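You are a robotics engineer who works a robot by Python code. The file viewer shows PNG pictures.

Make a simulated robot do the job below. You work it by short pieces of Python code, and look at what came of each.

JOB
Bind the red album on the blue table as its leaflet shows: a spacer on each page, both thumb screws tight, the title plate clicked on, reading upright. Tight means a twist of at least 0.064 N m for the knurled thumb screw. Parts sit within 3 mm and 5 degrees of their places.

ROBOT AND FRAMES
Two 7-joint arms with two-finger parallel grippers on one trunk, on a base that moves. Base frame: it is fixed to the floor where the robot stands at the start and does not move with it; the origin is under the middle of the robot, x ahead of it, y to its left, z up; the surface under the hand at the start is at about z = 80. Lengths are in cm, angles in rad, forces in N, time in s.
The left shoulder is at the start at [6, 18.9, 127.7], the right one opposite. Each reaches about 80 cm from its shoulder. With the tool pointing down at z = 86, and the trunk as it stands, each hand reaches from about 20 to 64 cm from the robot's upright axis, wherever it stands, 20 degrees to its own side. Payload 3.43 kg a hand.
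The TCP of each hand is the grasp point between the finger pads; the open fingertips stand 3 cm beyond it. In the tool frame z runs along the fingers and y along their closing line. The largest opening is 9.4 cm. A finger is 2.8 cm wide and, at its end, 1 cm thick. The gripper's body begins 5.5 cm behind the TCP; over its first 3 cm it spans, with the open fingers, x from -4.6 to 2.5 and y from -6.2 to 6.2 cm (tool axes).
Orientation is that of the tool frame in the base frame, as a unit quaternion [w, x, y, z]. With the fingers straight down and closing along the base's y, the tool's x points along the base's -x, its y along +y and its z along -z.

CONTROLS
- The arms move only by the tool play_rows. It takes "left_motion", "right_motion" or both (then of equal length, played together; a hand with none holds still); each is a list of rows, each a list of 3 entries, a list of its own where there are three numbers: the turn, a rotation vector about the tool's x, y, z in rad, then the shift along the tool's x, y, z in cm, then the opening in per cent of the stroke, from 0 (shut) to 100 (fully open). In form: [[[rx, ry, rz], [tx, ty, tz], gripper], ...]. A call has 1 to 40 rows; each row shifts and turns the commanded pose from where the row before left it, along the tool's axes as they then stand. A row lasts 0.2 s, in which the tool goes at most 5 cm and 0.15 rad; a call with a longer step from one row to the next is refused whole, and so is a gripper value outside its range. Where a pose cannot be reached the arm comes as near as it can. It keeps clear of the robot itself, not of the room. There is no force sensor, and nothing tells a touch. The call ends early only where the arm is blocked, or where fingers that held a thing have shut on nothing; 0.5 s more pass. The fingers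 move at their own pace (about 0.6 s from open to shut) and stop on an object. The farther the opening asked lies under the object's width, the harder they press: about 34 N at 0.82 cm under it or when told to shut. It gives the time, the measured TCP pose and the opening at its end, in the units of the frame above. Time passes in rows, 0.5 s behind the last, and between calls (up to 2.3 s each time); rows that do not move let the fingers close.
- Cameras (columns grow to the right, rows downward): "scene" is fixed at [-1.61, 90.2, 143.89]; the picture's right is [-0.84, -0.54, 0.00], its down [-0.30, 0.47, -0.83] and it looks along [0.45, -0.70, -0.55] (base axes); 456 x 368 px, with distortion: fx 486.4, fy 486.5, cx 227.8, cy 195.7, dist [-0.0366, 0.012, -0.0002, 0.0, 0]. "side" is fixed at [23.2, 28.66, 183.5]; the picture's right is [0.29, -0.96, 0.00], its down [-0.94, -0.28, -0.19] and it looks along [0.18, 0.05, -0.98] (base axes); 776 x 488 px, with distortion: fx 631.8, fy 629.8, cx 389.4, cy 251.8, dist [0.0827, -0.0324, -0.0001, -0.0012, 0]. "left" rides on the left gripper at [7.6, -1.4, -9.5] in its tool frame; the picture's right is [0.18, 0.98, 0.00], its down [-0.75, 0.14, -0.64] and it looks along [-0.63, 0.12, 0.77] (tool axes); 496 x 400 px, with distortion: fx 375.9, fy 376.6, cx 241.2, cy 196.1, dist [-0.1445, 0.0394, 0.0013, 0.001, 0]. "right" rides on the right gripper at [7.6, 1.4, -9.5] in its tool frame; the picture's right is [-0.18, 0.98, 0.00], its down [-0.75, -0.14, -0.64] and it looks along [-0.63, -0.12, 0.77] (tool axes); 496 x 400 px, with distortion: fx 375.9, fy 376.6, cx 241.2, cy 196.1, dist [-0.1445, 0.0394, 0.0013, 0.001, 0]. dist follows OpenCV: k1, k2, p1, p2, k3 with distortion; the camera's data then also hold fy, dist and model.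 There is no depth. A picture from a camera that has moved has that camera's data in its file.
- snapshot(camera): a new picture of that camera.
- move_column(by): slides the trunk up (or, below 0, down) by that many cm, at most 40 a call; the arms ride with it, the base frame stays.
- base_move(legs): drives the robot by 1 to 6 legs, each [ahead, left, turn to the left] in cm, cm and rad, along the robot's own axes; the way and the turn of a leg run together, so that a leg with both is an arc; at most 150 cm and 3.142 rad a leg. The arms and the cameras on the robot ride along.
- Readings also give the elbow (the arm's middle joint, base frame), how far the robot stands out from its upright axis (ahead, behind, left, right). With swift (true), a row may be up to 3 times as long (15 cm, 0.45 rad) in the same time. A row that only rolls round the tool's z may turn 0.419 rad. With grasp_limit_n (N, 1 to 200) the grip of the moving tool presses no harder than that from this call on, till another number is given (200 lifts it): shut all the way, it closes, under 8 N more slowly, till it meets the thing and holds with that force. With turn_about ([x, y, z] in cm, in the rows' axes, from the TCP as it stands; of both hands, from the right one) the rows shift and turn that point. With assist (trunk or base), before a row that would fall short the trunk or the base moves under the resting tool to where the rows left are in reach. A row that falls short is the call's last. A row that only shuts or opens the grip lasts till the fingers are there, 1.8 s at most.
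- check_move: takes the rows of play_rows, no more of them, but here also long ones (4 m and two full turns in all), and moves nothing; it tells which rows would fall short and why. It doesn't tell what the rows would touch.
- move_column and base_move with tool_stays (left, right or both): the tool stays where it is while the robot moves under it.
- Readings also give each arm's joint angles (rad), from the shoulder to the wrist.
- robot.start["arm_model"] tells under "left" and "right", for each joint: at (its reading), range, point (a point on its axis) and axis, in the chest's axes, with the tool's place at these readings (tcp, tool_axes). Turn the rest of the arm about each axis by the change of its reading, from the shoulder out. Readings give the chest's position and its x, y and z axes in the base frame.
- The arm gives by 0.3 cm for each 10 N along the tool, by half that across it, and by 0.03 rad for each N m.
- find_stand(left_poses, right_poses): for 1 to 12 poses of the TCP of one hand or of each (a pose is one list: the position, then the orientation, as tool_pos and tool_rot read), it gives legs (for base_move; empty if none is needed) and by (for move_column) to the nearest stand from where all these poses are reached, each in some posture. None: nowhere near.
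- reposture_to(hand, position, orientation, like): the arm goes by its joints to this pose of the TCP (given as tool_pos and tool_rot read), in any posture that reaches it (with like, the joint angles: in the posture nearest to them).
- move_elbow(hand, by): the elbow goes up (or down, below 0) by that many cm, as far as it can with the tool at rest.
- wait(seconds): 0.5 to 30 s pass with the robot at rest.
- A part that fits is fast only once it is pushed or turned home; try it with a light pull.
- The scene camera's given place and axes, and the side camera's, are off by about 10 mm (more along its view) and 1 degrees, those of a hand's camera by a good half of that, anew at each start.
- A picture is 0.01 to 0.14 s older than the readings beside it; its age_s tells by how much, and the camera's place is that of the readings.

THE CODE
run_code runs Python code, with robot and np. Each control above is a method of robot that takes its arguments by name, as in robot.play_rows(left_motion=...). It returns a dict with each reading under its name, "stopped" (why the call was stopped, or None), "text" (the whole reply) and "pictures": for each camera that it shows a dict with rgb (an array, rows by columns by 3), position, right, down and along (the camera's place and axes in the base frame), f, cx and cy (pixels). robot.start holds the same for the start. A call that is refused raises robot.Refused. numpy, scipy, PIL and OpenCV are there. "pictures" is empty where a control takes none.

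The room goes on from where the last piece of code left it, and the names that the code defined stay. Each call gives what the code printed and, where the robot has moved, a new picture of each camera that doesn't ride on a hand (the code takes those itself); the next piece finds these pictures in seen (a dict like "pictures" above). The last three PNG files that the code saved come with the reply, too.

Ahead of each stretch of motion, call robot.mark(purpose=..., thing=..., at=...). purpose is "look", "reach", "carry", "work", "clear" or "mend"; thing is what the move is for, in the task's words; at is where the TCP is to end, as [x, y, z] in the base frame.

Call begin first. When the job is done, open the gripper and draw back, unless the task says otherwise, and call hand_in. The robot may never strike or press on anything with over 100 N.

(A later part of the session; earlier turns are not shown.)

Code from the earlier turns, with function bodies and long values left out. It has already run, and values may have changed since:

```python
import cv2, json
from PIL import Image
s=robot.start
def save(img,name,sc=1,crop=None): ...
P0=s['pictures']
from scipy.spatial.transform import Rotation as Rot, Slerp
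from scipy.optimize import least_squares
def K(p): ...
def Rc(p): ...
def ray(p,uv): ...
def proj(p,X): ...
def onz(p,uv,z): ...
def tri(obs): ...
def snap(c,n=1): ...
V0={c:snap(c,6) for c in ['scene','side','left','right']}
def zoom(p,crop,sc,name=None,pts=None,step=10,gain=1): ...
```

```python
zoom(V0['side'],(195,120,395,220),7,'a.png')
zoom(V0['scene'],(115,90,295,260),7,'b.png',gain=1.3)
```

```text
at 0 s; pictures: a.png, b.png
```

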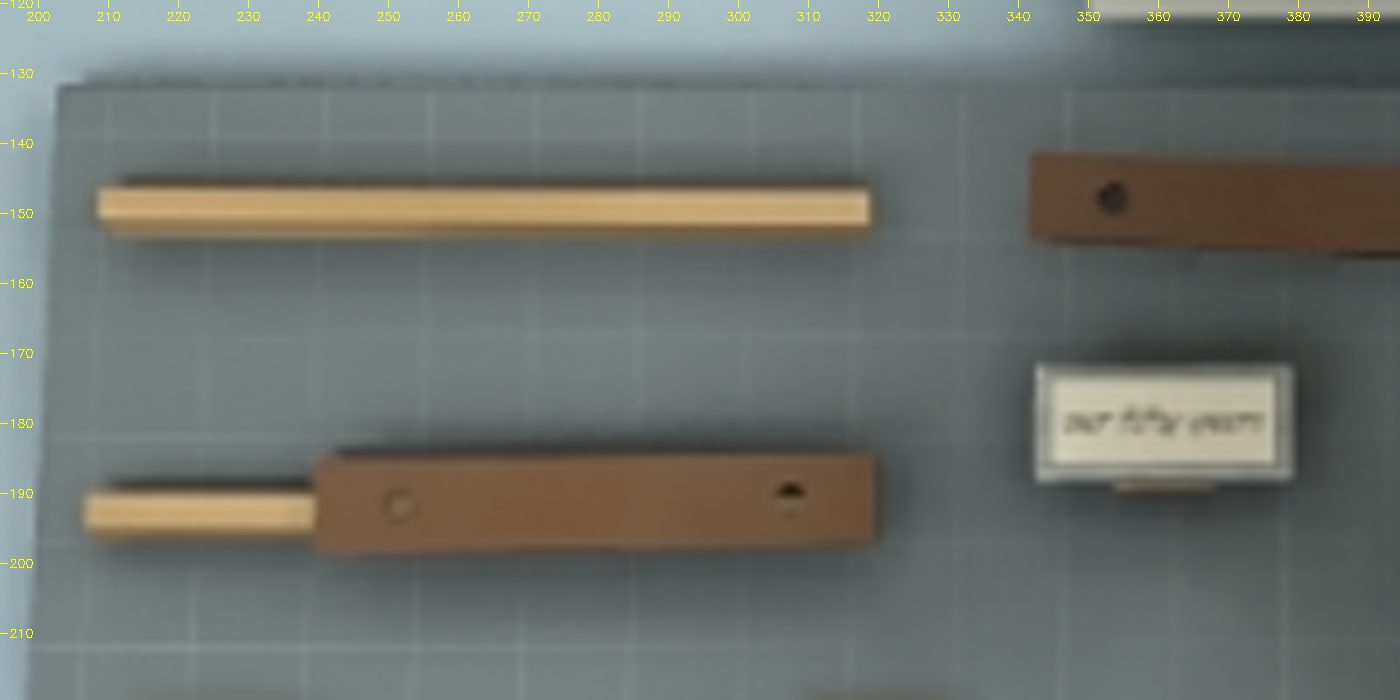

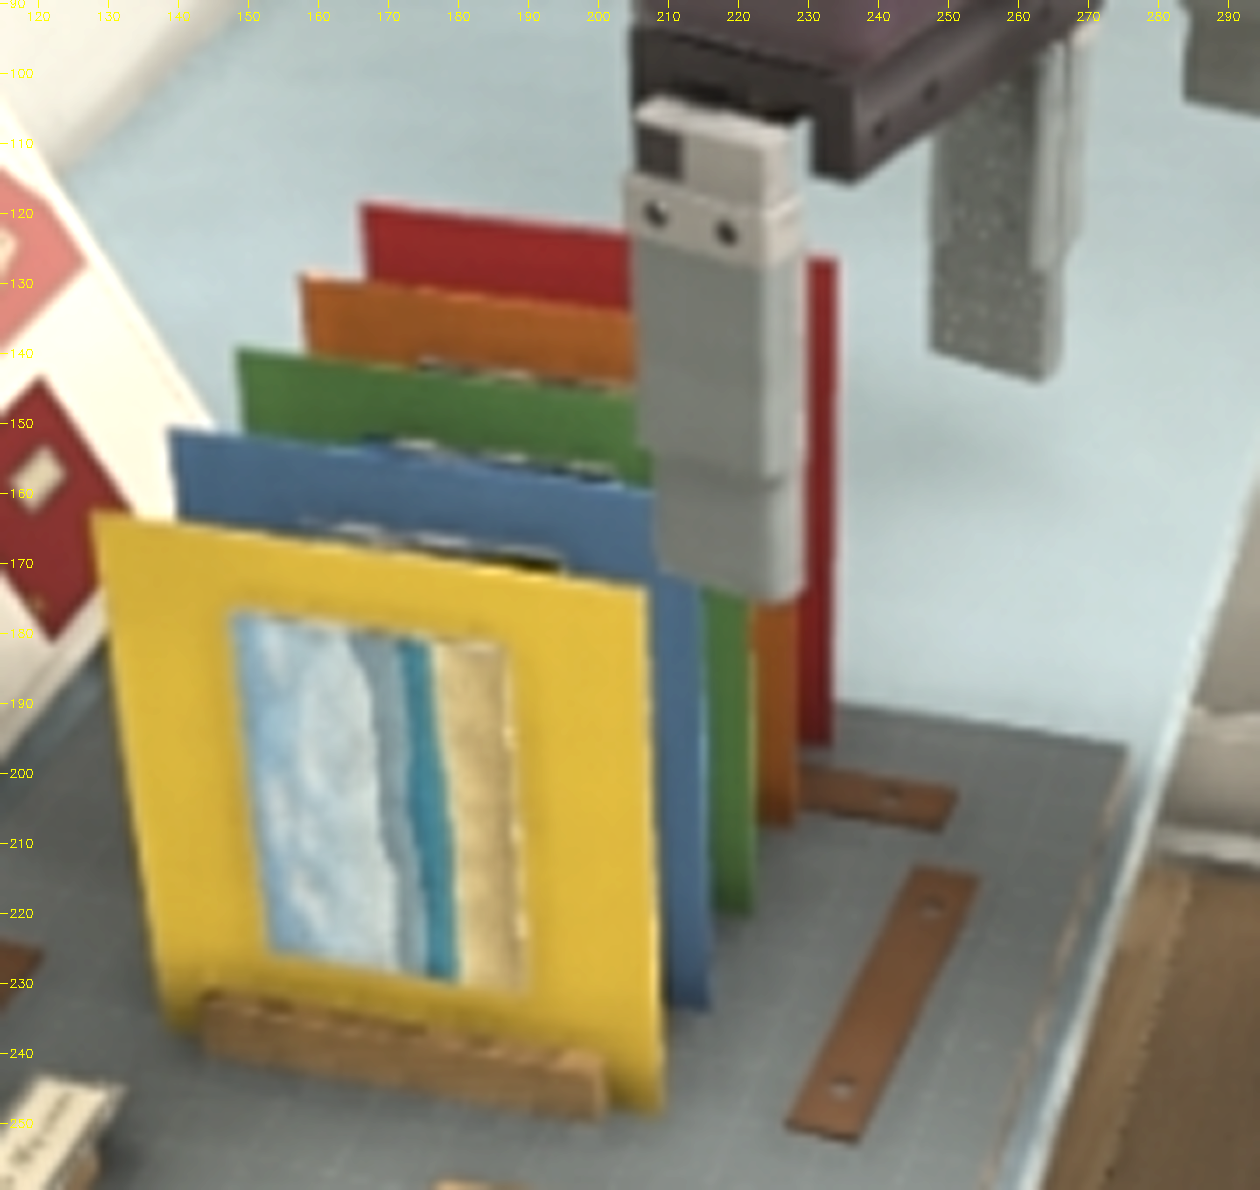

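```python
def q2R(q): return Rot.from_quat([q[1],q[2],q[3],q[0]]).as_matrix()
def R2q(R): q=Rot.from_matrix(R).as_quat(); return [q[3],q[0],q[1],q[2]]
last=s
def toolpose(h,r=None):
    r=r or last; return np.array(r[h+'_tool_pos'],float),q2R(r[h+'_tool_rot'])
VIEWS={}
for c in V0: VIEWS[c+'0']=V0[c]; V0[c]['rd']={k:v for k,v in s.items() if k!='pictures'}
OBS=[]
def add(view,org,sc,d,sig=0.4):
    for n,(X,Y) in d.items(): OBS.append((view,n,np.array([org[0]+(X+.5)/sc-.5,org[1]+(Y+.5)/sc-.5]),sig))
add('scene0',(0,190),5,dict(A1=(417,683),A2=(541,489),B1=(446,338),B2=(561,202),C1=(1177,276),C2=(1241,146),D1=(1211,69),Wfr=(733,497),Wnr=(1111,576),Wfl=(553,812),Pf=(594,828),S1=(937,367),S2=(1093,396),Mnr=(1380,33)))
add('left0',(170,0),5,dict(Wnr=(455,53),Wfr=(499,629),Wfl=(1055,578),Pn=(1225,137),Pf=(1169,523),S2=(146,230),S1=(191,486),A2=(605,846),B1=(360,1055),B2=(64,1072)))
add('left0',(0,0),5,dict(C1=(590,230),C2=(216,273),D1=(63,411)))
add('left0',(0,0),5,dict(Ytn=(569,873),Ybn=(738,409),Gbn=(362,464),Obn=(186,491)),.9)
add('right0',(280,0),5,dict(C2=(644,85),D1=(424,314),Mnr=(42,124)))
add('right0',(280,0),5,dict(Gbn=(772,286),Bbn=(997,191),Obn=(552,379),Rbn=(337,472)),.9)
add('side0',(330,120),6,dict(B1=(143,169),B2=(465,184),C1=(552,1102),C2=(889,1120),D1=(1084,1022),Mnr=(1303,1278),Ytf=(473,166),Ytn=(481,805),Ybn=(467,932),Btf=(681,165),Bbn=(646,930),Gtf=(887,163),Gbn=(823,930),Otf=(1096,162),Obn=(1001,930),Rtf=(1319,159),Rtn=(1355,800),Rbn=(1178,932)))
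add('side0',(195,200),7,dict(Pf=(175,293),Pn=(155,689),Wfl=(284,208),Wfr=(892,207),S1=(1185,424),S2=(1185,681)),.3)
add('side0',(195,120),7,dict(A1=(399,505),A2=(791,498)),.3)
add('scene0',(115,90),7,dict(Ytf=(92,511),Ytn=(647,588),Ybn=(664,1113),Btf=(167,428),Gtf=(235,348),Otf=(298,273),Rtf=(360,203),Rtn=(837,259),Bbn=(712,1010),Gbn=(755,916),Obn=(797,827),Rbn=(833,746)),.5)
for h in('left','right'):
    t,Rt=toolpose(h)
    pts=np.array([[sx*1.4,sy*4.69,3] for sy in(-1,1) for sx in(1,-1)])
    print(h,proj(V0[h],pts@Rt.T+t).round(1).tolist(), proj(V0['scene'],pts@Rt.T+t).round(1).tolist())
print('meas left',(618/5,428/5),(170+992/5,628/5),(170+876/5,890/5),'right',(129.5,128.5),(151.5,179),(368,85.4),(367,146),'scene',(115+1043/7,90+381/7),(115+931/7,90+348/7))
CAMS=['scene','side','left','right']
CAL={c:np.zeros(6) for c in CAMS}
def cor(p,cal=None):
    d=(cal or CAL)[p['cam']]; R0=p.get('R0')
    if R0 is None: R0=p['R0']=Rc(p)
    R1=R0@Rot.from_rotvec(d[3:]).as_matrix()
    q=dict(p); q['position']=np.array(p['position'])+R0@d[:3]; q['right'],q['down'],q['along']=R1.T; return q
PTS={}
def BA(extra=None,verbose=True):
    names=sorted({o[1] for o in OBS if sum(x[1]==o[1] for x in OBS)>1})
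    for n in names:
        if n not in PTS: PTS[n]=tri([(cor(VIEWS[o[0]]),o[2]) for o in OBS if o[1]==n])[0]
    x0=np.concatenate([CAL[c] for c in CAMS]+[PTS[n] for n in names])
    by={}
    for o in OBS:
        if o[1] in names: by.setdefault(o[0],[]).append(o)
    def un(x): return {c:x[6*i:6*i+6] for i,c in enumerate(CAMS)},{n:x[24+3*i:27+3*i] for i,n in enumerate(names)}
    def f(x):
        cal,P=un(x); r=[]
        for v,os_ in by.items():
            r.append(((proj(cor(VIEWS[v],cal),np.array([P[o[1]] for o in os_]))-np.array([o[2] for o in os_]))/np.array([o[3] for o in os_])[:,None]).ravel())
        for c in CAMS:
            k=1 if c in('scene','side') else .55
            r.append(cal[c]/(k*np.array([.6,.6,1,.01,.01,.01])))
        if extra: r.append(extra(cal,P))
        return np.concatenate(r)
    sol=least_squares(f,x0,loss='soft_l1',f_scale=2); cal,P=un(sol.x); CAL.update(cal); PTS.update(P)
    if verbose:
        print('cost',sol.cost,len(sol.fun))
        for c in CAMS: print(c,CAL[c][:3],np.degrees(CAL[c][3:]))
        for o in OBS:
            if o[1] in P:
                e=proj(cor(VIEWS[o[0]]),P[o[1]])[0]-o[2]
                if np.linalg.norm(e)>2.5*o[3]: print('  res',o[0],o[1],e)
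    return sol
sol=BA()
for n in sorted(PTS): print(n,PTS[n])
```

```text
left [[116.9, 87.0], [117.7, 151.1], [363.5, 128.7], [339.2, 184.5]] [[269.1, 150.7], [252.6, 146.0], [235.7, 179.1], [218.2, 173.4]]
right [[112.8, 131.5], [137.8, 187.4], [361.9, 89.4], [361.3, 153.9]] [[322.6, 96.1], [310.4, 93.5], [303.8, 111.4], [291.1, 108.3]]
meas left (123.6, 85.6) (368.4, 125.6) (345.2, 178.0) right (129.5, 128.5) (151.5, 179) (368, 85.4) (367, 146) scene (264.0, 144.42857142857144) (248.0, 139.71428571428572)
cost 20.729495877563338 176
scene [-0.027  0.634 -0.256] [-0.598  0.511 -0.182]
side [-0.374 -0.295  1.611] [-0.074  0.742 -0.129]
left [-0.087 -0.045 -0.043] [-0.238  0.491  0.387]
right [-0.145  0.202 -0.551] [-0.02   0.04  -0.064]
  res left0 Ytn [-1.563 -3.034]
A1 [45.782 57.903 81.77 ]
A2 [48.587 49.244 81.848]
B1 [58.278 44.421 80.665]
B2 [60.479 35.674 80.701]
Bbn [41.491 25.    80.62 ]
Btf [56.048 29.884 98.071]
C1 [36.219 26.158 80.874]
C2 [38.389 17.378 80.881]
D1 [42.398 13.085 80.897]
Gbn [42.892 20.427 80.63 ]
Gtf [57.446 25.309 98.142]
Mnr [37.528  5.861 80.574]
Obn [44.259 15.835 80.696]
Otf [58.838 20.681 98.214]
Pf [36.271 59.68  82.98 ]
Pn [27.643 57.142 82.752]
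Rbn [45.621 11.264 80.718]
Rtf [60.402 15.746 98.151]
Rtn [45.834 11.31  98.283]
S1 [40.068 36.982 82.365]
S2 [34.347 35.222 82.362]
Wfl [39.222 58.711 80.656]
Wfr [43.29  45.16  80.814]
Wnr [29.861 41.066 80.802]
Ybn [40.052 29.641 80.663]
Ytf [54.603 34.511 98.151]
Ytn [40.064 30.132 98.43 ]
at 0 s; pictures: none, as the robot has not moved
```

```python
ims=[zoom(V0['left'],(70,65,160,165),7),zoom(V0['left'],(325,105,415,205),7)]
ims2=[zoom(V0['right'],(85,110,175,210),7,gain=1.4),zoom(V0['right'],(340,65,430,165),7,gain=1.4)]
Image.fromarray(np.vstack([np.hstack(ims),np.hstack(ims2)])).save('a.png')
zoom(V0['scene'],(190,0,370,185),7,'b.png',gain=1.3)
zoom(V0['side'],(565,280,776,450),6,'c.png',gain=1.3)
```

```text
at 0 s; pictures: a.png, b.png, c.png
```

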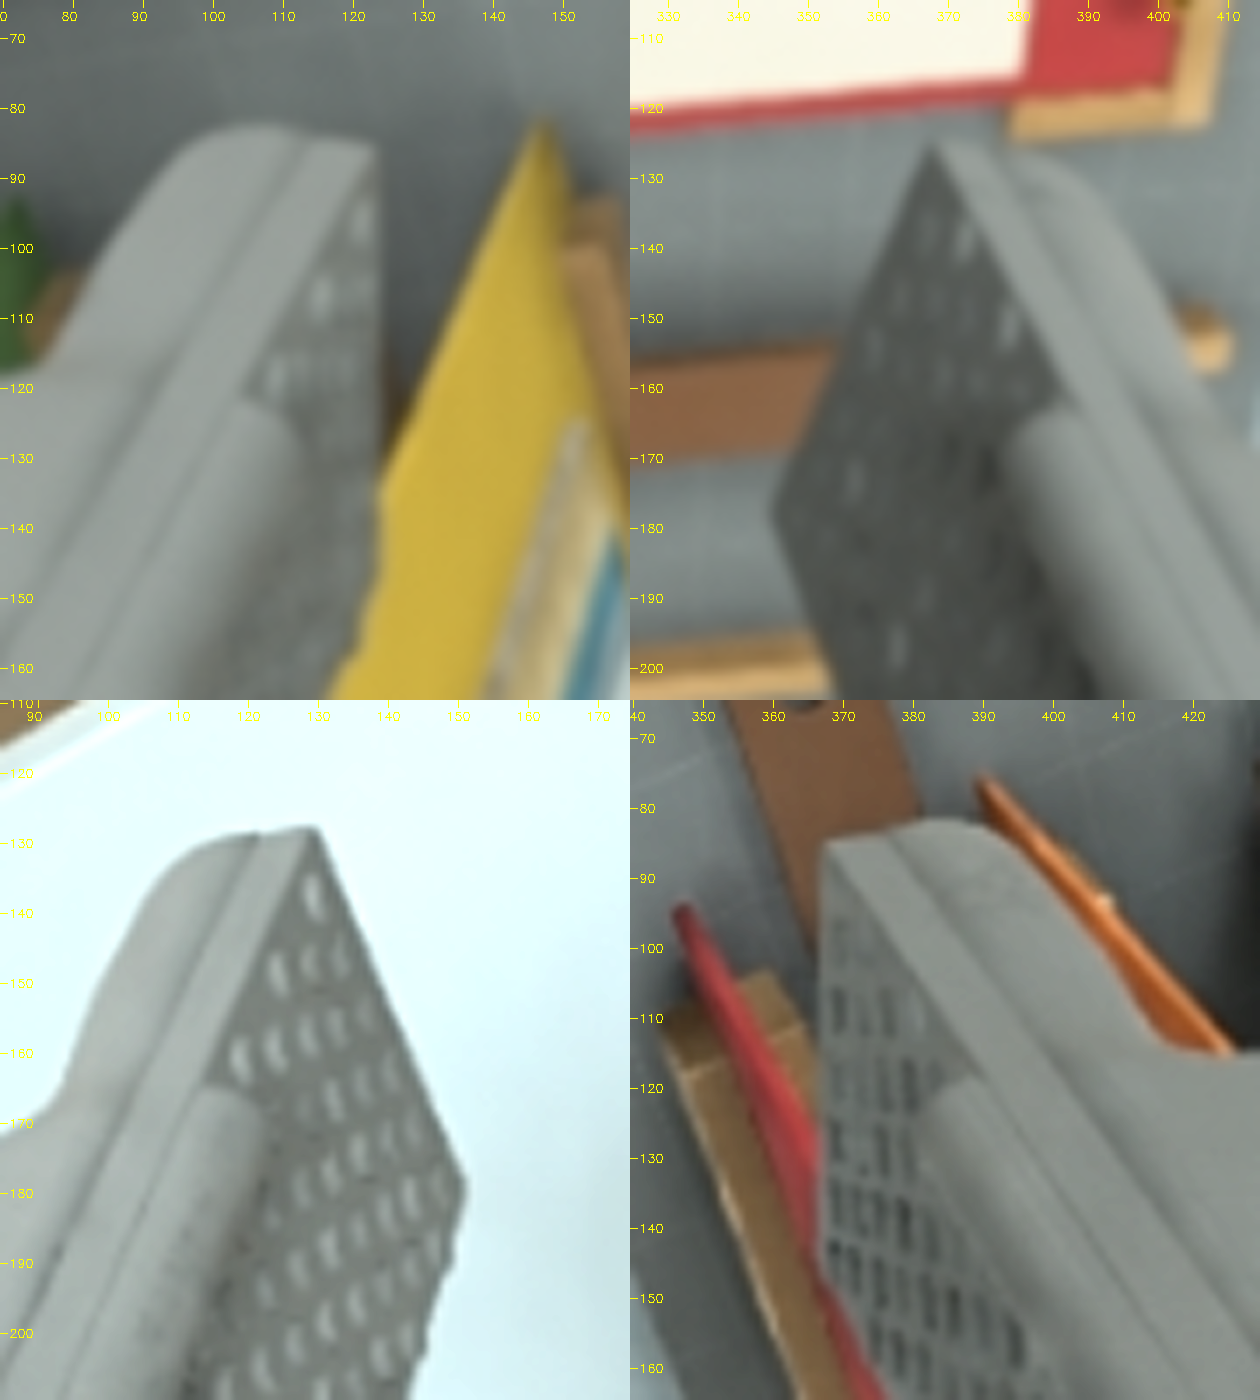

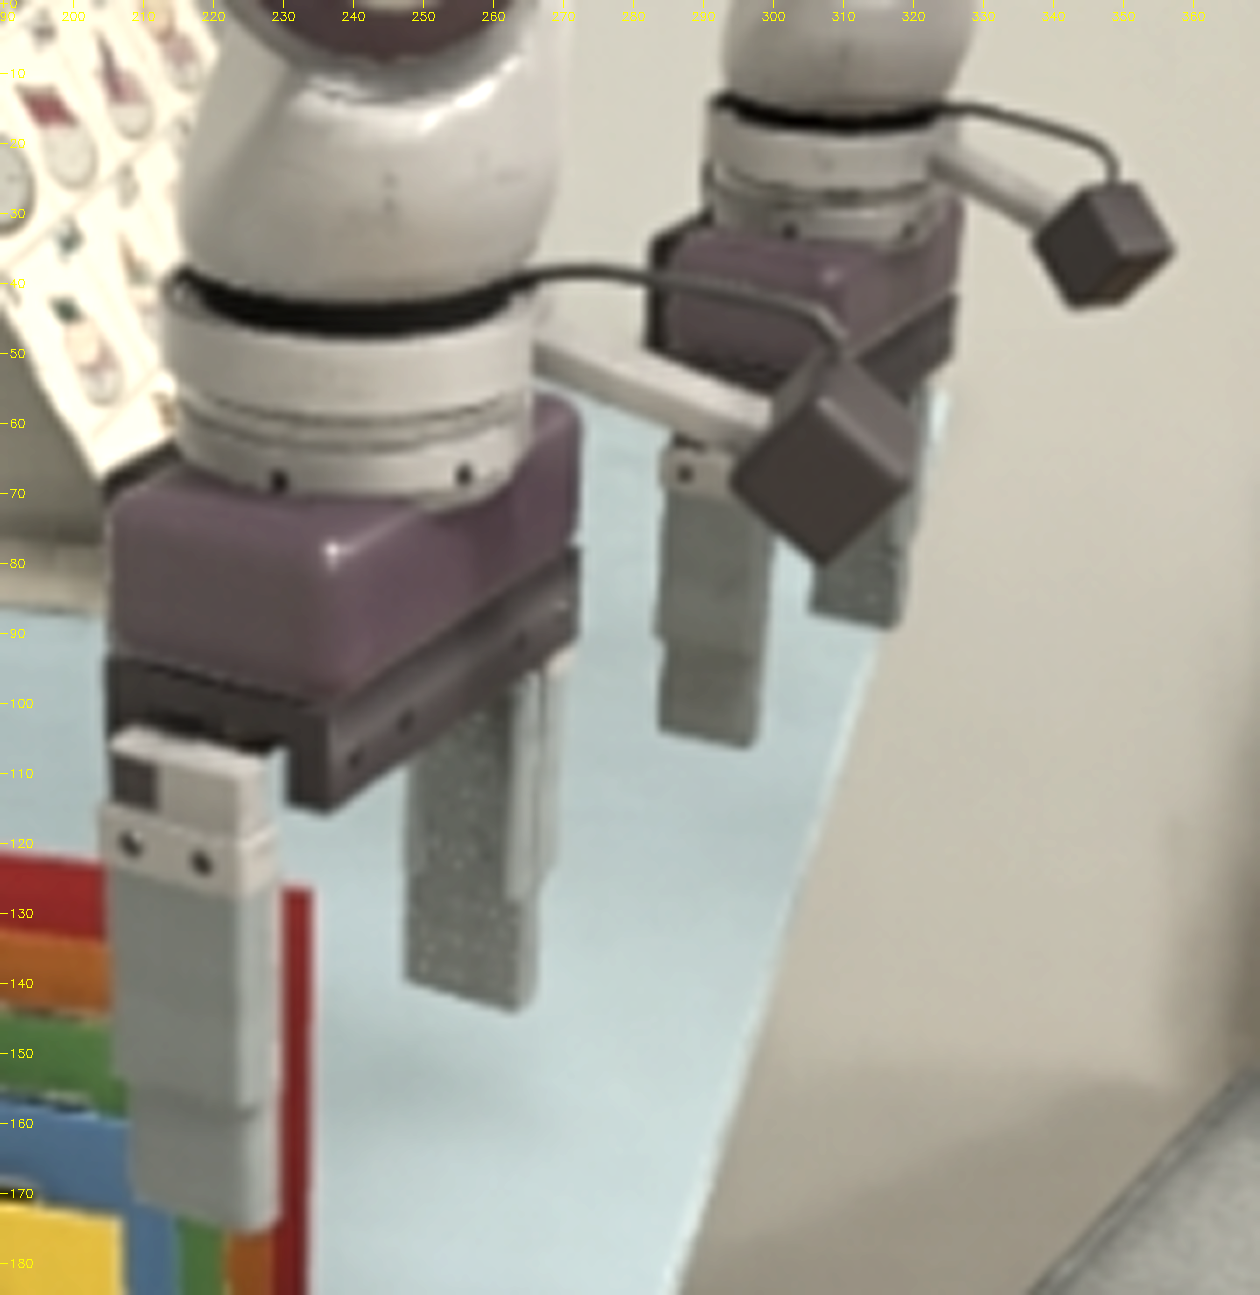

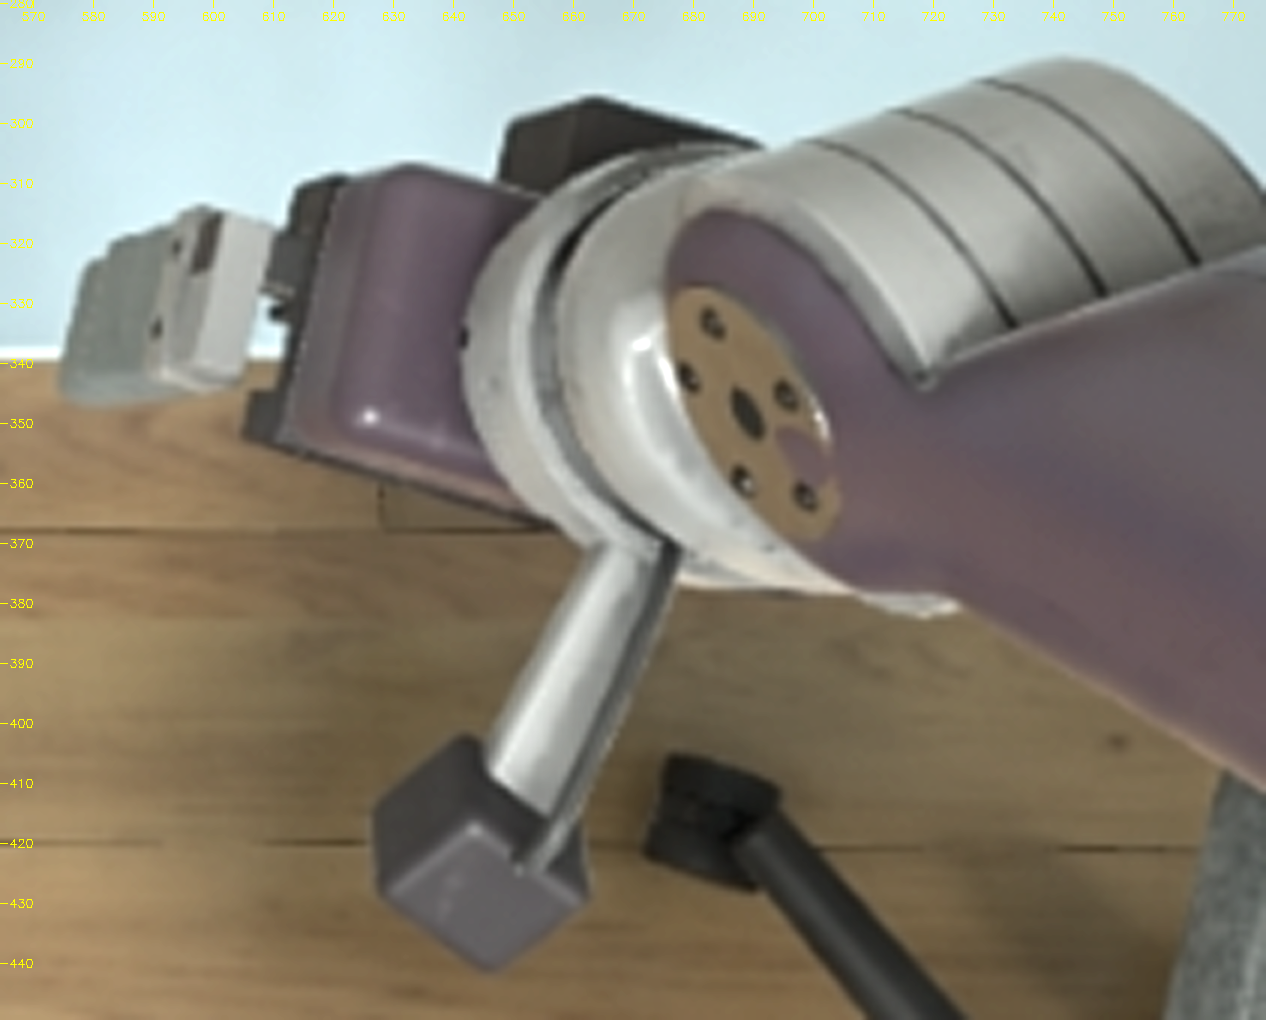

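```python
FOBS=[] # view, hand, sx, sy, px
def addf(view,h,org,sc,lst,sig=.6):
    for sx,sy,X,Y in lst: FOBS.append((view,h,sx,sy,np.array([org[0]+(X+.5)/sc-.5,org[1]+(Y+.5)/sc-.5]),sig))
addf('left0','left',(70,65),7,[(1,-1,377,146)])
addf('left0','left',(325,105),7,[(1,1,932-630,142),(-1,1,770-630,514)])
addf('right0','right',(85,110),7,[(1,-1,317,826-700),(-1,-1,467,1187-700)])
addf('right0','right',(340,65),7,[(1,1,823-630,843-700),(-1,1,818-630,1260-700)])
addf('scene0','left',(190,0),7,[(1,-1,517,1011),(-1,-1,405,978)],.4)
addf('scene0','right',(190,0),7,[(1,-1,893,629),(-1,-1,809,610)],.4)
FW=1.3; FZ=3.0
LEVEL=[['B1','B2','C1','C2','D1'],['Wfl','Wfr','Wnr'],['Pf','Pn'],['S1','S2'],['Ytf','Ytn','Btf','Gtf','Otf'],['Rtf','Rtn'],['A1','A2']]
DIST=[('Pf','Pn',9),('A1','A2',9),('B1','B2',9),('C1','C2',9)]
def extra(cal,P,show=False):
    r=[]
    for v,h,sx,sy,px,sig in FOBS:
        rd=VIEWS[v]['rd'];t,Rt=toolpose(h,rd)
        e=proj(cor(VIEWS[v],cal),t+Rt@np.array([sx*FW,sy*rd[h+'_grip_width']/2,FZ]))[0]-px; r+=list(e/sig)
        if show: print(v,h,sx,sy,e)
    for g in LEVEL:
        z=np.array([P[n][2] for n in g]); r+=list((z-z.mean())/.02)
    d=np.array([np.linalg.norm(P[a]-P[b]) for a,b,_ in DIST]); r+=list((d-d.mean())/.02)
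    if show: print(d)
    return np.array(r)
for FW in(1.2,1.25,1.3,1.4): print(FW,BA(extra,False).cost)
FW=1.3
sol=BA(extra); extra(CAL,PTS,True)
TH=np.radians(16.6)
def setT(th):
    global U,Vv,Z,T
    Vv=np.array([np.cos(th),np.sin(th),0]);U=np.array([np.sin(th),-np.cos(th),0]);Z=np.array([0,0,1.]);T=np.stack([U,Vv,Z],1)
setT(TH)
for n in sorted(PTS): print(n,PTS[n]@T)
```

```text
1.2 80.39232811693539
1.25 55.46638268804766
1.3 36.231204606929865
1.4 40.80491851819604
cost 36.231204606928614 223
scene [0.111 0.232 0.323] [-0.577  0.54   0.242]
side [-0.187  0.083  1.778] [0.164 0.854 0.125]
left [-0.316  0.106 -0.094] [-0.361  0.222  0.577]
right [-0.449  0.4   -0.656] [ 0.106 -0.024  0.391]
  res left0 Ytn [-1.882 -4.186]
left0 left 1 -1 [0.03  0.439]
left0 left 1 1 [-0.241  0.323]
left0 left -1 1 [ 0.325 -1.01 ]
right0 right 1 -1 [-0.116  0.22 ]
right0 right -1 -1 [-0.356 -0.922]
right0 right 1 1 [0.135 1.367]
right0 right -1 1 [ 0.216 -0.571]
scene0 left 1 -1 [-0.234 -0.289]
scene0 left -1 -1 [0.341 0.08 ]
scene0 right 1 -1 [-0.206 -0.158]
scene0 right -1 -1 [0.481 0.133]
[8.998 9.006 8.997 9.001]
A1 [-41.825  60.406  82.303]
A2 [-32.821  60.594  82.307]
B1 [-25.448  68.385  81.238]
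B2 [-16.46   67.978  81.238]
Bbn [-11.782  46.862  81.034]
Btf [-12.28   61.976  98.61 ]
C1 [-14.41   42.182  81.24 ]
C2 [-5.421 41.715 81.241]
D1 [-0.157 44.291 81.242]
Gbn [-7.022 46.877 81.023]
Gtf [-7.514 62.012 98.612]
Mnr [ 5.307 37.551 80.879]
Obn [-2.249 46.853 81.074]
Otf [-2.689 62.028 98.613]
Pf [-46.281  51.885  83.417]
Pn [-46.273  42.887  83.417]
Rbn [ 2.502 46.829 81.073]
Rtf [ 2.449 62.086 98.576]
Rtn [ 2.487 46.962 98.576]
S1 [-23.609  48.952  82.786]
S2 [-23.592  42.998  82.785]
Wfl [-44.499  54.389  81.194]
Wfr [-30.449  54.402  81.202]
Wnr [-30.451  40.433  81.199]
Ybn [-16.622  46.825  81.08 ]
Ytf [-17.078  61.962  98.612]
Ytn [-17.074  46.928  98.617]
at 0 s; pictures: none, as the robot has not moved
```

```python
FW=1.34
OBS[:]=[o for o in OBS if not(o[0]=='left0' and o[1]=='Ytn')]
sol=BA(extra)
def zp(org,sc,X,Y): return np.array([org[0]+(X+.5)/sc-.5,org[1]+(Y+.5)/sc-.5])
sd=cor(V0['side']);sc_=cor(V0['scene']);lf=cor(V0['left']);rt=cor(V0['right'])
def onplane(p,uv,P,n):
    o,d=ray(p,uv); return o+d*((P-o)@n)/(d@n)
print('table edge',[onz(sd,(x,339.3),80.4)@T for x in(200,400,550)], onz(lf,(20,9),80.4)@T, onz(sc_,zp((0,190),5,1262,520),80.4)@T)
print('leaflet',onz(sd,(351,122),80.6)@T,onz(sd,(598,121),80.6)@T)
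print('photo',[onplane(sc_,zp((115,90),7,*q),T@[-17.3,0,0],U)@T for q in[(229,611),(506,642),(527,990),(272,952)]])
for nm,a,b,c in [('fl',(1035,364),(530,368),(403,956)),('fr',(1295,364),(604,266),(194,979)),('nr',(1295,481),(666,275),(173,898)),('nl',(1035,481),(599,381),(392,877))]:
    X,e=tri([(sd,zp((195,120),7,*a)),(sc_,zp((0,190),5,*b)),(lf,zp((170,0),5,*c))]);print('plate',nm,X@T,e)
print('D corners',[onz(rt,zp((280,0),5,*q),81.24)@T for q in[(343,251),(444,206),(432,500),(508,405)]])
print('cover',[onz(sd,zp((195,200),7,*q),81.2)@T for q in[(160,184),(921,182),(128,840)]])
for n in ['Pf','Pn','A1','A2','Gtf','Gbn','S1','S2','Wfl']: print(n,PTS[n]@T)
AM=s['arm_model']
def FK(h,q,rd=None):
    rd=rd or last; m=AM[h]; R=np.eye(3);t=np.zeros(3);pts=[]
    for i in range(7):
        p=np.array(m['point'][i]);a=np.array(m['axis'][i]);a=a/np.linalg.norm(a)
        pts.append(R@p+t)
        Ri=Rot.from_rotvec(a*(q[i]-m['at'][i])).as_matrix(); t=t+R@(p-Ri@p);R=R@Ri
    C=np.array(rd['chest axes']).T;c=np.array(rd['chest position'])
    return C@(R@m['tcp']+t)+c, C@R@np.array(m['tool_axes']).T, np.array(pts)@C.T+c
def IK(h,p,R,q0,rd=None):
    rg=np.array(AM[h]['range']);q0=np.clip(q0,rg[:,0]+1e-3,rg[:,1]-1e-3)
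    def f(q):
        a,b,_=FK(h,q,rd); return np.concatenate([a-p,30*Rot.from_matrix(b@R.T).as_rotvec(),.05*(q-q0)])
    r=least_squares(f,q0,bounds=(rg[:,0],rg[:,1])); return r.x,np.linalg.norm(r.fun[:6])
def rv(a,deg): return Rot.from_rotvec(np.array(a,float)*np.radians(deg)).as_matrix()
RD=np.stack([-Vv,-U,-Z],1)         # fingers down, closing along u
RH=rv(U,90)@RD                     # fingers along +v, closing along u
print(RH.T@T)
q=np.array(s['left_joint angles'])
for nm,p,R in [('pre',(-7.5,40,97.3),RH),('grasp',(-7.5,46.9,97.3),RH),('lift',(-7.5,46.9,117),RH),('mid',(-20,44,112),rv(Vv,55)@RH),('mid2',(-31,41,100),rv(Vv,85)@RH),('place',(-31.2,39.9,83),rv(Vv,85)@RH),('preY',(-17,41,97.3),RH),('liftY',(-17,46.9,117),RH),('R',(2.5,46.9,97.3),RH),('B',(-21,68.2,84),rv(Z,90)@RD),('A',(-37.3,60.5,85),rv(Z,90)@RD),('post',(-46.3,47.4,85),RD)]:
    q,e=IK('left',T@p,R,q);print(nm,q,round(e,2),'elbow',FK('left',q)[2][3]@T)
r=robot.check_move(left_motion=[[[0,0.5,0],[0,0,5],100]]);print(r)
```

```text
cost 19.695574926221312 221
scene [0.093 0.251 0.492] [-0.548  0.57   0.266]
side [0.231 0.319 1.815] [0.283 0.648 0.128]
left [-0.294  0.083 -0.12 ] [-0.403  0.149  0.549]
right [-0.439  0.395 -0.677] [ 0.085 -0.066  0.409]
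table edge [array([-49.255,  36.728,  80.4  ]), array([-17.819,  36.527,  80.4  ]), array([ 5.967, 36.514, 80.4  ])] [-4.319 36.613 80.4  ] [-25.626  36.123  80.4  ]
leaflet [-25.868  73.21   80.6  ] [15.894 73.259 80.6  ]
photo [array([-17.3  ,  58.179,  96.295]), array([-17.3  ,  50.492,  96.616]), array([-17.3  ,  50.427,  85.296]), array([-17.3  ,  57.981,  85.078])]
plate fl [-27.088  63.812  82.323] [array([0.2, 0.2]), array([-0.1, -0. ]), array([0.2, 0.1])]
plate fr [-21.095  63.722  82.517] [array([-0.4,  0.4]), array([-0.6, -0.2]), array([-0.6, -0.3])]
plate nr [-21.058  60.93   82.553] [array([-0.1, -0.1]), array([0.2, 0.2]), array([-0.2,  0.4])]
plate nl [-27.067  60.984  82.354] [array([ 0.2, -0. ]), array([ 0. , -0.1]), array([ 0.3, -0.1])]
D corners [array([ 0.935, 42.323, 81.24 ]), array([-1.166, 42.329, 81.24 ]), array([ 0.896, 48.342, 81.24 ]), array([-1.19 , 46.948, 81.24 ])]
cover [array([-47.289,  54.931,  81.2  ]), array([-29.765,  54.983,  81.2  ]), array([-47.228,  39.739,  81.2  ])]
Pf [-46.215  51.847  83.487]
Pn [-46.201  42.855  83.488]
A1 [-41.768  60.363  82.375]
A2 [-32.77   60.549  82.378]
Gtf [-7.408 61.974 98.557]
Gbn [-6.99  46.852 81.072]
S1 [-23.561  48.929  82.82 ]
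S2 [-23.546  42.98   82.818]
Wfl [-44.438  54.354  81.26 ]
[[-0.  0. -1.]
 [-1. -0.  0.]
 [-0.  1.  0.]]
pre [-0.525  0.867  1.584  1.095  0.856 -1.844  0.302] 0.0 elbow [ -2.07   24.617 123.552]
grasp [-0.235  0.872  1.472  1.054  0.539 -1.793  0.131] 0.0 elbow [ -5.728  29.455 124.362]
lift [-0.235  0.084  1.226  1.959  0.528 -1.681  0.064] 0.0 elbow [ -7.495  26.404 144.291]
mid [ 0.582  0.116  1.526  1.795 -0.305 -1.854 -1.048] 0.0 elbow [-21.323  27.885 138.898]
mid2 [ 1.297  0.713  1.534  1.14  -1.021 -1.701 -1.692] 0.0 elbow [-33.706  22.203 127.096]
place [ 1.358  1.67   1.061  0.609 -1.076 -1.666 -1.658] 0.0 elbow [-32.899  20.328 110.215]
preY [ 0.38   0.852  1.658  1.083 -0.103 -2.007 -0.045] 0.66 elbow [-17.958  29.648 123.321]
liftY [ 0.336  0.059  1.257  2.025 -0.047 -1.77  -0.009] 0.0 elbow [-17.09   28.35  144.221]
R [-0.601  1.044  1.069  1.206  0.899 -1.682  0.139] 0.0 elbow [  3.564  27.258 124.557]
B [ 0.372  1.919 -0.215  0.437  0.     0.96   1.488] 2.04 elbow [-18.781  41.291 116.756]
A [ 0.693  1.72  -0.121  0.723  0.     0.819  1.168] 0.0 elbow [-28.63   40.146 121.437]
post [ 0.982  1.412  0.074  1.19   0.     0.465 -0.692] 0.0 elbow [-36.576  35.67  128.122]
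{'stopped': None, 'text': 'every row is in reach', 'every row is in reach': '', 'pictures': {}}
at 0 s; pictures: scene, side
```

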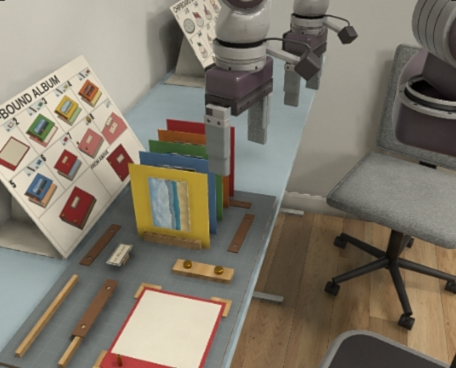

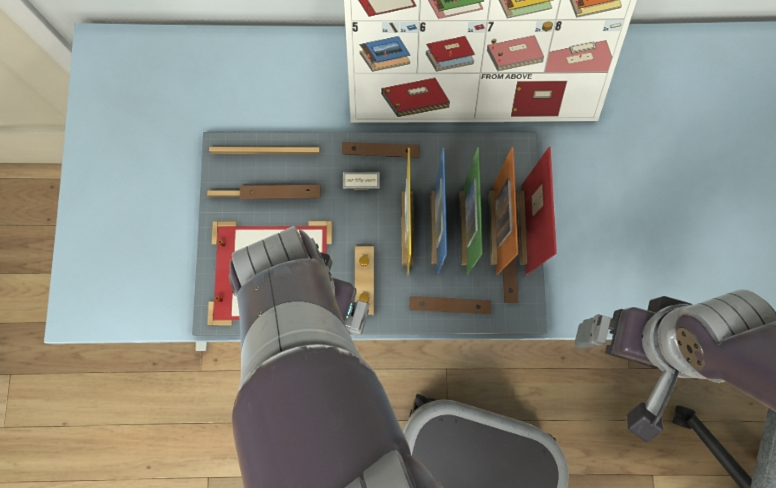

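```python
from scipy.ndimage import gaussian_filter1d, map_coordinates, gaussian_filter
print('other leaflet',onz(sc_,(165,82),80.4),onz(sc_,(204,88),80.4))
R00=np.diag([-1.,1,-1])
CMD={h:[toolpose(h)[0],R00.copy(),100.] for h in('left','right')}
def ang(A,B): return np.linalg.norm(Rot.from_matrix(A.T@B).as_rotvec())
def plan(start,wps,v=4.0,w=.13,sm=.7,n=None,ease=2.0):
    P=[start]+[[T@np.array(p,float),R,g] for p,R,g in wps]
    c=[0]
    for a,b in zip(P,P[1:]): c.append(c[-1]+max(np.linalg.norm(b[0]-a[0])/v,ang(a[1],b[1])/w,1e-3))
    N=600;ss=np.linspace(0,c[-1],N)
    pos=np.stack([np.interp(ss,c,[p[0][i] for p in P]) for i in range(3)],1); g=np.interp(ss,c,[p[2] for p in P])
    Q=Slerp(c,Rot.from_matrix([p[1] for p in P]))(np.clip(ss,0,c[-1])).as_quat()
    for i in range(1,N):
        if Q[i]@Q[i-1]<0: Q[i]*=-1
    X=np.hstack([pos,Q])
    if sm>0 and len(wps)>1:
        E=np.vstack([2*X[0]-X[:0:-1],X,2*X[-1]-X[-2::-1]]); X=gaussian_filter1d(E,min(sm/c[-1]*N,N/5),axis=0)[N-1:2*N-1]
    n=n or max(1,int(np.ceil(c[-1]+min(ease,c[-1]))))
    e=min(ease,n/2); tt=np.linspace(0,n,2001); vel=np.minimum(1,np.minimum(tt,n-tt)/max(e,1e-6)); S=np.cumsum(vel);S=S/S[-1]*c[-1]
    out=[]
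    for k in range(1,n+1):
        sk=np.interp(k,tt,S); x=np.array([np.interp(sk,ss,X[:,i]) for i in range(7)])
        out.append([x[:3],Rot.from_quat(x[3:]).as_matrix(),float(np.interp(sk,ss,g))])
    out[-1]=[P[-1][0].copy(),P[-1][1].copy(),float(P[-1][2])]
    return out
def torows(start,poses):
    rows=[];a=start
    for b in poses:
        rows.append([Rot.from_matrix(a[1].T@b[1]).as_rotvec().tolist(),(a[1].T@(b[0]-a[0])).tolist(),float(np.clip(b[2],0,100))]);a=b
    return rows
def report(h='left'):
    p,R=toolpose(h)
    print(h,'t',last['time_s'],'uvz',p@T,'err',(p-CMD[h][0])@T,'rot err deg',np.degrees(Rot.from_matrix(R@CMD[h][1].T).as_rotvec()@T),'grip',last[h+'_grip_width'],'\n   q',last[h+'_joint angles'],'chest',last['chest position'],'stopped',last['stopped'])
def play(poses,rposes=None,**kw):
    global last
    a={}
    if poses: a['left_motion']=torows(CMD['left'],poses)
    if rposes: a['right_motion']=torows(CMD['right'],rposes)
    last=robot.play_rows(**a,**kw)
    if poses: CMD['left']=poses[-1]; report()
    if rposes: CMD['right']=rposes[-1]; report('right')
    if last['stopped']: print(last['text']); raise RuntimeError('stopped')
def go(wps,kw={},**k): play(plan(CMD['left'],wps,**k),**kw)
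def grip(g,**kw): play([[CMD['left'][0],CMD['left'][1],g]],**kw)
def chk(wps,h='left'):
    print(robot.check_move(**{h+'_motion':torows(CMD[h],[[T@np.array(p,float),R,g] for p,R,g in wps])})['text'])
def view(name,c,n=4):
    if c in('left','right'): snap(c,4)
    p=snap(c,n);p['rd']={k:v for k,v in last.items() if k!='pictures'};VIEWS[name]=p;return p
AL=6
RG=rv(U,-AL)@RH
chk([(np.array([33,-24,110])@T,R00,100)],'right')
chk([((-18,42,109),rv(U,45)@RD,60),((-7.2,45.5,102),RG,32),((-7.2,46.9,97.3),RG,32),((-7.2,46.9,117),RG,0),((-20,44,112),rv(Vv,55)@RG,0),((-31,41,100),rv(Vv,83)@RG,0),((-31.2,39.9,83.4),rv(Vv,83)@RG,0)])
```

```text
other leaflet [104.066 -38.74   80.4  ] [ 89.14  -41.324  80.4  ]
every row is in reach
left hand would fall short: row 1, 2, 3, 4, 5, 6, 7 (row 1: joint 2, 7 at its end (1 is at the shoulder); short by 2.1 cm and 0.14 rad; another posture of the arm reaches the last pose; with assist the robot looks for a place from which the rows are in reach)
at 0 s; pictures: scene, side
```

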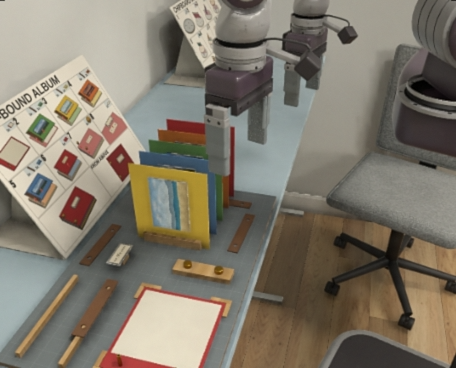

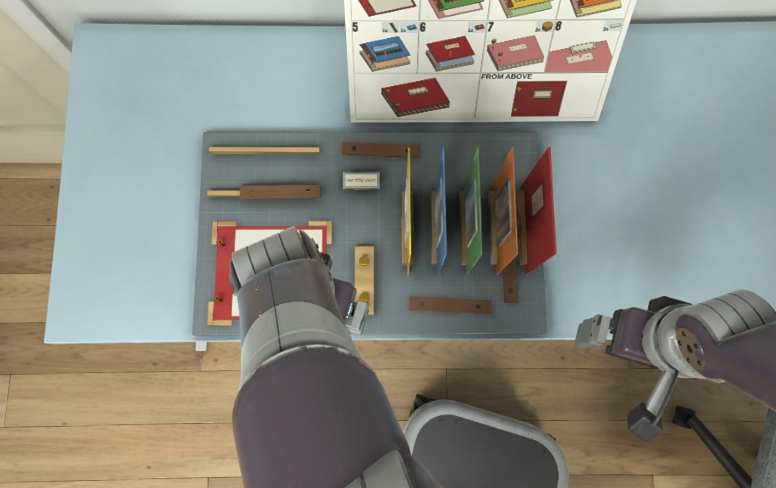

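```python
SH=np.array([6.08,18.8,0])@T
def radial(p,pitch,yaw=0):
    d=np.array([p[0]-SH[0],p[1]-SH[1],0]);d=T@(d/np.linalg.norm(d))
    return rv(np.cross(d,Z),pitch)@rv(Z,yaw)@RD
def W(p,pitch,yaw,g): return (p,radial(p,pitch,yaw),g)
def simq(poses,q=None):
    q=np.array(last['left_joint angles']) if q is None else q
    for p,R,g in poses:
        q,e=IK('left',p,R,q);print((p@T).round(1),q.round(2),round(e,2),'elb',(FK('left',q)[2][3]@T).round(0))
w1=[W((-25,40,112),15,-12,85),W((-20,42.5,110),40,-6,65),W((-15,45,107.5),62,0,45),((-7.2,46.0,102),RG,32)]
w2=[((-7.2,46.9,97.3),RG,32),((-7.2,46.9,117),RG,0),((-20,44,112),rv(Vv,55)@RG,0),((-31,41,100),rv(Vv,83)@RG,0),((-31.2,39.9,83.4),rv(Vv,83)@RG,0)]
chk(w1+w2)
pl=plan(CMD['left'],w1);simq(pl)
print(robot.check_move(left_motion=torows(CMD['left'],pl))['text'])
```

```text
left hand would fall short: row 7, 8, 9 (row 7: the arm would meet the robot's body; short by 5.6 cm and 0.384 rad; another posture of the arm reaches the last pose; with assist the robot looks for a place from which the rows are in reach)
[-28.1  38.4 112.8] [ 0.7  -0.03  0.67  1.94  0.01  0.53 -0.7 ] 0.0 elb [-21.  22. 154.]
[-26.9  39.1 112.5] [ 0.66 -0.09  0.71  1.99  0.03  0.41 -0.65] 0.0 elb [-20.  21. 154.]
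[-25.3  39.9 112. ] [ 0.6  -0.15  0.76  2.05  0.07  0.23 -0.59] 0.0 elb [-19.  20. 154.]
[-23.8  40.6 111.5] [ 0.56 -0.3   0.97  2.01  0.25  0.1  -0.7 ] 0.0 elb [-18.  19. 153.]
[-22.3  41.3 110.9] [ 0.51 -0.19  0.86  2.17 -0.19 -0.18 -0.18] 0.0 elb [-18.  20. 154.]
[-20.9  42.  110.4] [ 0.46 -0.22  0.95  2.17 -0.07 -0.38 -0.22] 0.0 elb [-18.  21. 153.]
[-19.5  42.8 109.7] [ 0.4  -0.22  1.06  2.16 -0.04 -0.59 -0.17] 0.0 elb [-18.  22. 151.]
[-18.   43.5 109. ] [ 0.36 -0.19  1.17  2.11 -0.04 -0.79 -0.1 ] 0.0 elb [-17.  23. 149.]
[-16.5  44.2 108.2] [ 0.31 -0.16  1.28  2.04 -0.03 -0.99 -0.03] 0.0 elb [-17.  25. 147.]
[-14.7  44.9 107.2] [ 0.22 -0.09  1.41  1.92  0.04 -1.18  0.02] 0.0 elb [-15.  26. 144.]
[-12.4  45.3 105.6] [ 0.06  0.03  1.54  1.74  0.2  -1.37  0.06] 0.0 elb [-13.  27. 140.]
[ -9.8  45.7 103.8] [-0.12  0.21  1.62  1.51  0.39 -1.52  0.09] 0.0 elb [ -9.  28. 136.]
[ -7.8  45.9 102.5] [-0.24  0.38  1.64  1.32  0.52 -1.61  0.1 ] 0.0 elb [ -7.  27. 132.]
[ -7.2  46.  102. ] [-0.27  0.44  1.64  1.26  0.56 -1.63  0.1 ] 0.0 elb [ -6.  27. 131.]
left hand would fall short: row 6, 7, 8, 10, 11, 12, 13, 14 (row 6: joint 2, 7 at its end (1 is at the shoulder); short by 1.8 cm and 0.14 rad; another posture of the arm reaches the last pose; with assist the robot looks for a place from which the rows are in reach)
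at 0 s; pictures: scene, side
```

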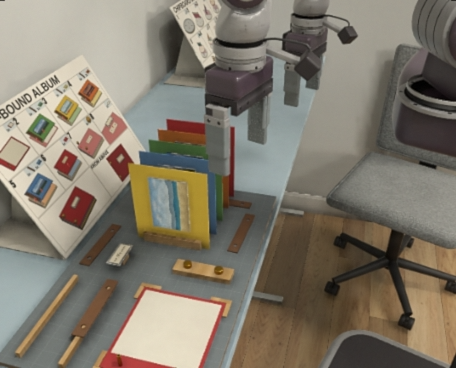

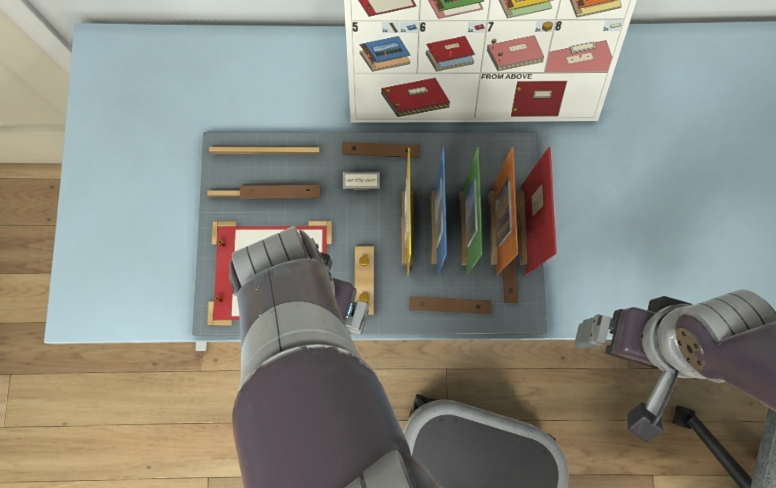

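```python
def pz(p,R): return list(map(float,T@np.array(p,float)))+list(map(float,R2q(R)))
LP=dict(A=pz((-37.3,60.5,85),rv(Z,90)@RD),B=pz((-21,68.2,84),rv(Z,90)@RD),C=pz((-9.9,42,84),rv(Z,-90)@RD),D=pz((-.15,43.8,84.3),rv(U,25)@RD),P=pz((-46.3,47.4,85),RD),T=pz((-24,62.4,85),RD),S=pz((-23.6,43,85),RD))
RP=dict(Y=pz((-17,46.9,97.3),RG),R=pz((2.5,46.9,97.3),RG),Yl=pz((-17,50,110),RG),Rl=pz((-2.5,52,117),RG),P=pz((-31.2,39.9,83.4),rv(Vv,83)@RG))
def fs(l,r):
    try:
        x=robot.find_stand(left_poses=l,right_poses=r); print(x['text'])
    except Exception as e: print('ERR',e)
fs(list(LP.values()),list(RP.values()))
fs([v for k,v in LP.items() if k!='B'],list(RP.values()))
# probe: right wrist in front of the body
Rp=rv(Z,-16.6)@rv(Vv,83)@RG
for y in(-5,5,15):
  for x in(10,14,18,22):
    p=np.array([x,y,83.6])+Rp[:,2]*20.5
    print(x,y,robot.find_stand(right_poses=[pz(p@T,Rp)])['text'].replace('\n',' | '))
```

```text
legs: None
by: None
legs: None
by: None
10 -5 legs: [[7.5, 7.5, 0.0]] | by: 0.0
14 -5 legs: [[7.5, 7.5, 0.0]] | by: 0.0
18 -5 legs: [] | by: -10.0
22 -5 legs: [] | by: -10.0
10 5 legs: [] | by: -20.0
14 5 legs: [[-7.5, 0.0, 0.0]] | by: -10.0
18 5 legs: [[-7.5, 0.0, 0.0]] | by: -10.0
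22 5 legs: [] | by: -10.0
10 15 legs: [[0.0, 7.5, 0.0]] | by: -20.0
14 15 legs: [[-7.5, 0.0, 0.0]] | by: -20.0
18 15 legs: [[-7.5, 7.5, 0.0]] | by: -10.0
22 15 legs: [] | by: -20.0
at 0 s; pictures: scene, side
```

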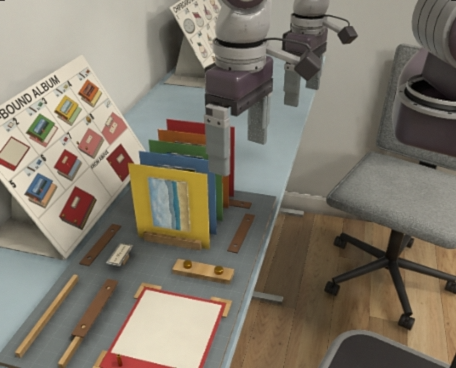

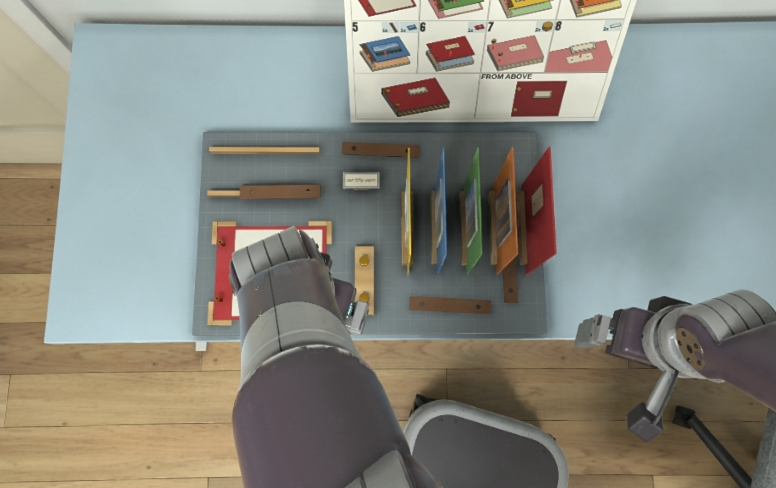

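```python
def emu(stand):
    u0,v0,phi,dz=stand; x,y,hd=last['robot x, y, heading']
    Rn=rv(Z,16.6+phi);pn=T@np.array([u0,v0,dz]);Rcur=rv(Z,np.degrees(hd));pc=np.array([x,y,0])
    return lambda p,R:((Rcur@Rn.T@(T@np.array(p,float)-pn)+pc)@T,Rcur@Rn.T@R)
def shoulder(stand,h):
    u0,v0,phi,dz=stand; return (T@np.array([u0,v0,0])+rv(Z,16.6+phi)@np.array([6.1,18.9 if h=='left' else -18.9,0]))@T
def radial(p,pitch,yaw,SH):
    d=np.array([p[0]-SH[0],p[1]-SH[1],0]);d=T@(d/np.linalg.norm(d))
    return rv(np.cross(d,Z),pitch)@rv(Z,yaw)@RD
def chke(stand,wps,h):
    e=emu(stand); chk([(*e(p,R),g) for p,R,g in wps],h)
AL=8;RG=rv(U,-AL)@RH
for stand in [(-18,1.5,0,-5),(-26,2,0,-5),(-26,2,0,-15),(-24,0,-10,-8),(-20,3,8,-8),(-26,-4,0,-8)]:
    S=shoulder(stand,'right');print(stand,S,'left to A',np.linalg.norm(shoulder(stand,'left')[:2]-[-37.3,60.5]))
    w=[(p,radial(p,a,0,S),50) for p,a in [((-7,44,106),0),((-7,49,106),30),((-7,51,105),65)]]
    w+=[((-7.2,46.9,102),RG,32),((-7.2,46.9,97.3),RG,32),((-7.2,46.9,101),RG,32),((-7.2,52,117),RG,0),((-20,50,110),rv(Vv,65)@RG,0),((-29,42,100),rv(Vv,83)@RG,0),((-31.2,39.9,83.4),rv(Vv,83)@RG,0)]
    chke(stand,w,'right')
```

```text
(-18, 1.5, 0, -5) [0.9 7.6 0. ] left to A 52.90151226571883
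right hand would fall short: row 10 (row 10: the arm would meet the robot's body; short by 9.5 cm and 0.0 rad; the last pose is in reach with the trunk moved by -35.0 cm; with assist the robot looks for a place from which the rows are in reach)
(-26, 2, 0, -5) [-7.1  8.1  0. ] left to A 52.94827664806476
right hand would fall short: row 10 (row 10: the arm would meet the robot's body; short by 7.4 cm and 0.0 rad; the last pose is in reach with the trunk moved by -35.0 cm; with assist the robot looks for a place from which the rows are in reach)
(-26, 2, 0, -15) [-7.1  8.1  0. ] left to A 52.94827664806476
right hand would fall short: row 9, 10 (row 9: the arm would meet the robot's body; short by 0.5 cm and 0.017 rad; the last pose is in reach with the trunk moved by -25.0 cm; with assist the robot looks for a place from which the rows are in reach)
(-24, 0, -10, -8) [-4.328  2.725  0.   ] left to A 51.38707311721563
right hand would fall short: row 10 (row 10: the arm would meet the robot's body; short by 3.2 cm and 0.0 rad; the last pose is in reach with the trunk moved by -30.0 cm; with assist the robot looks for a place from which the rows are in reach)
(-20, 3, 8, -8) [-2.133 11.671  0.   ] left to A 54.137139831662665
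right hand would fall short: row 9, 10 (row 9: the arm would meet the robot's body; short by 1.3 cm and 0.035 rad; the last pose is in reach with the trunk moved by -30.0 cm; with assist the robot looks for a place from which the rows are in reach)
(-26, -4, 0, -8) [-7.1  2.1  0. ] left to A 58.892444337113396
every row is in reach
at 0 s; pictures: scene, side
```

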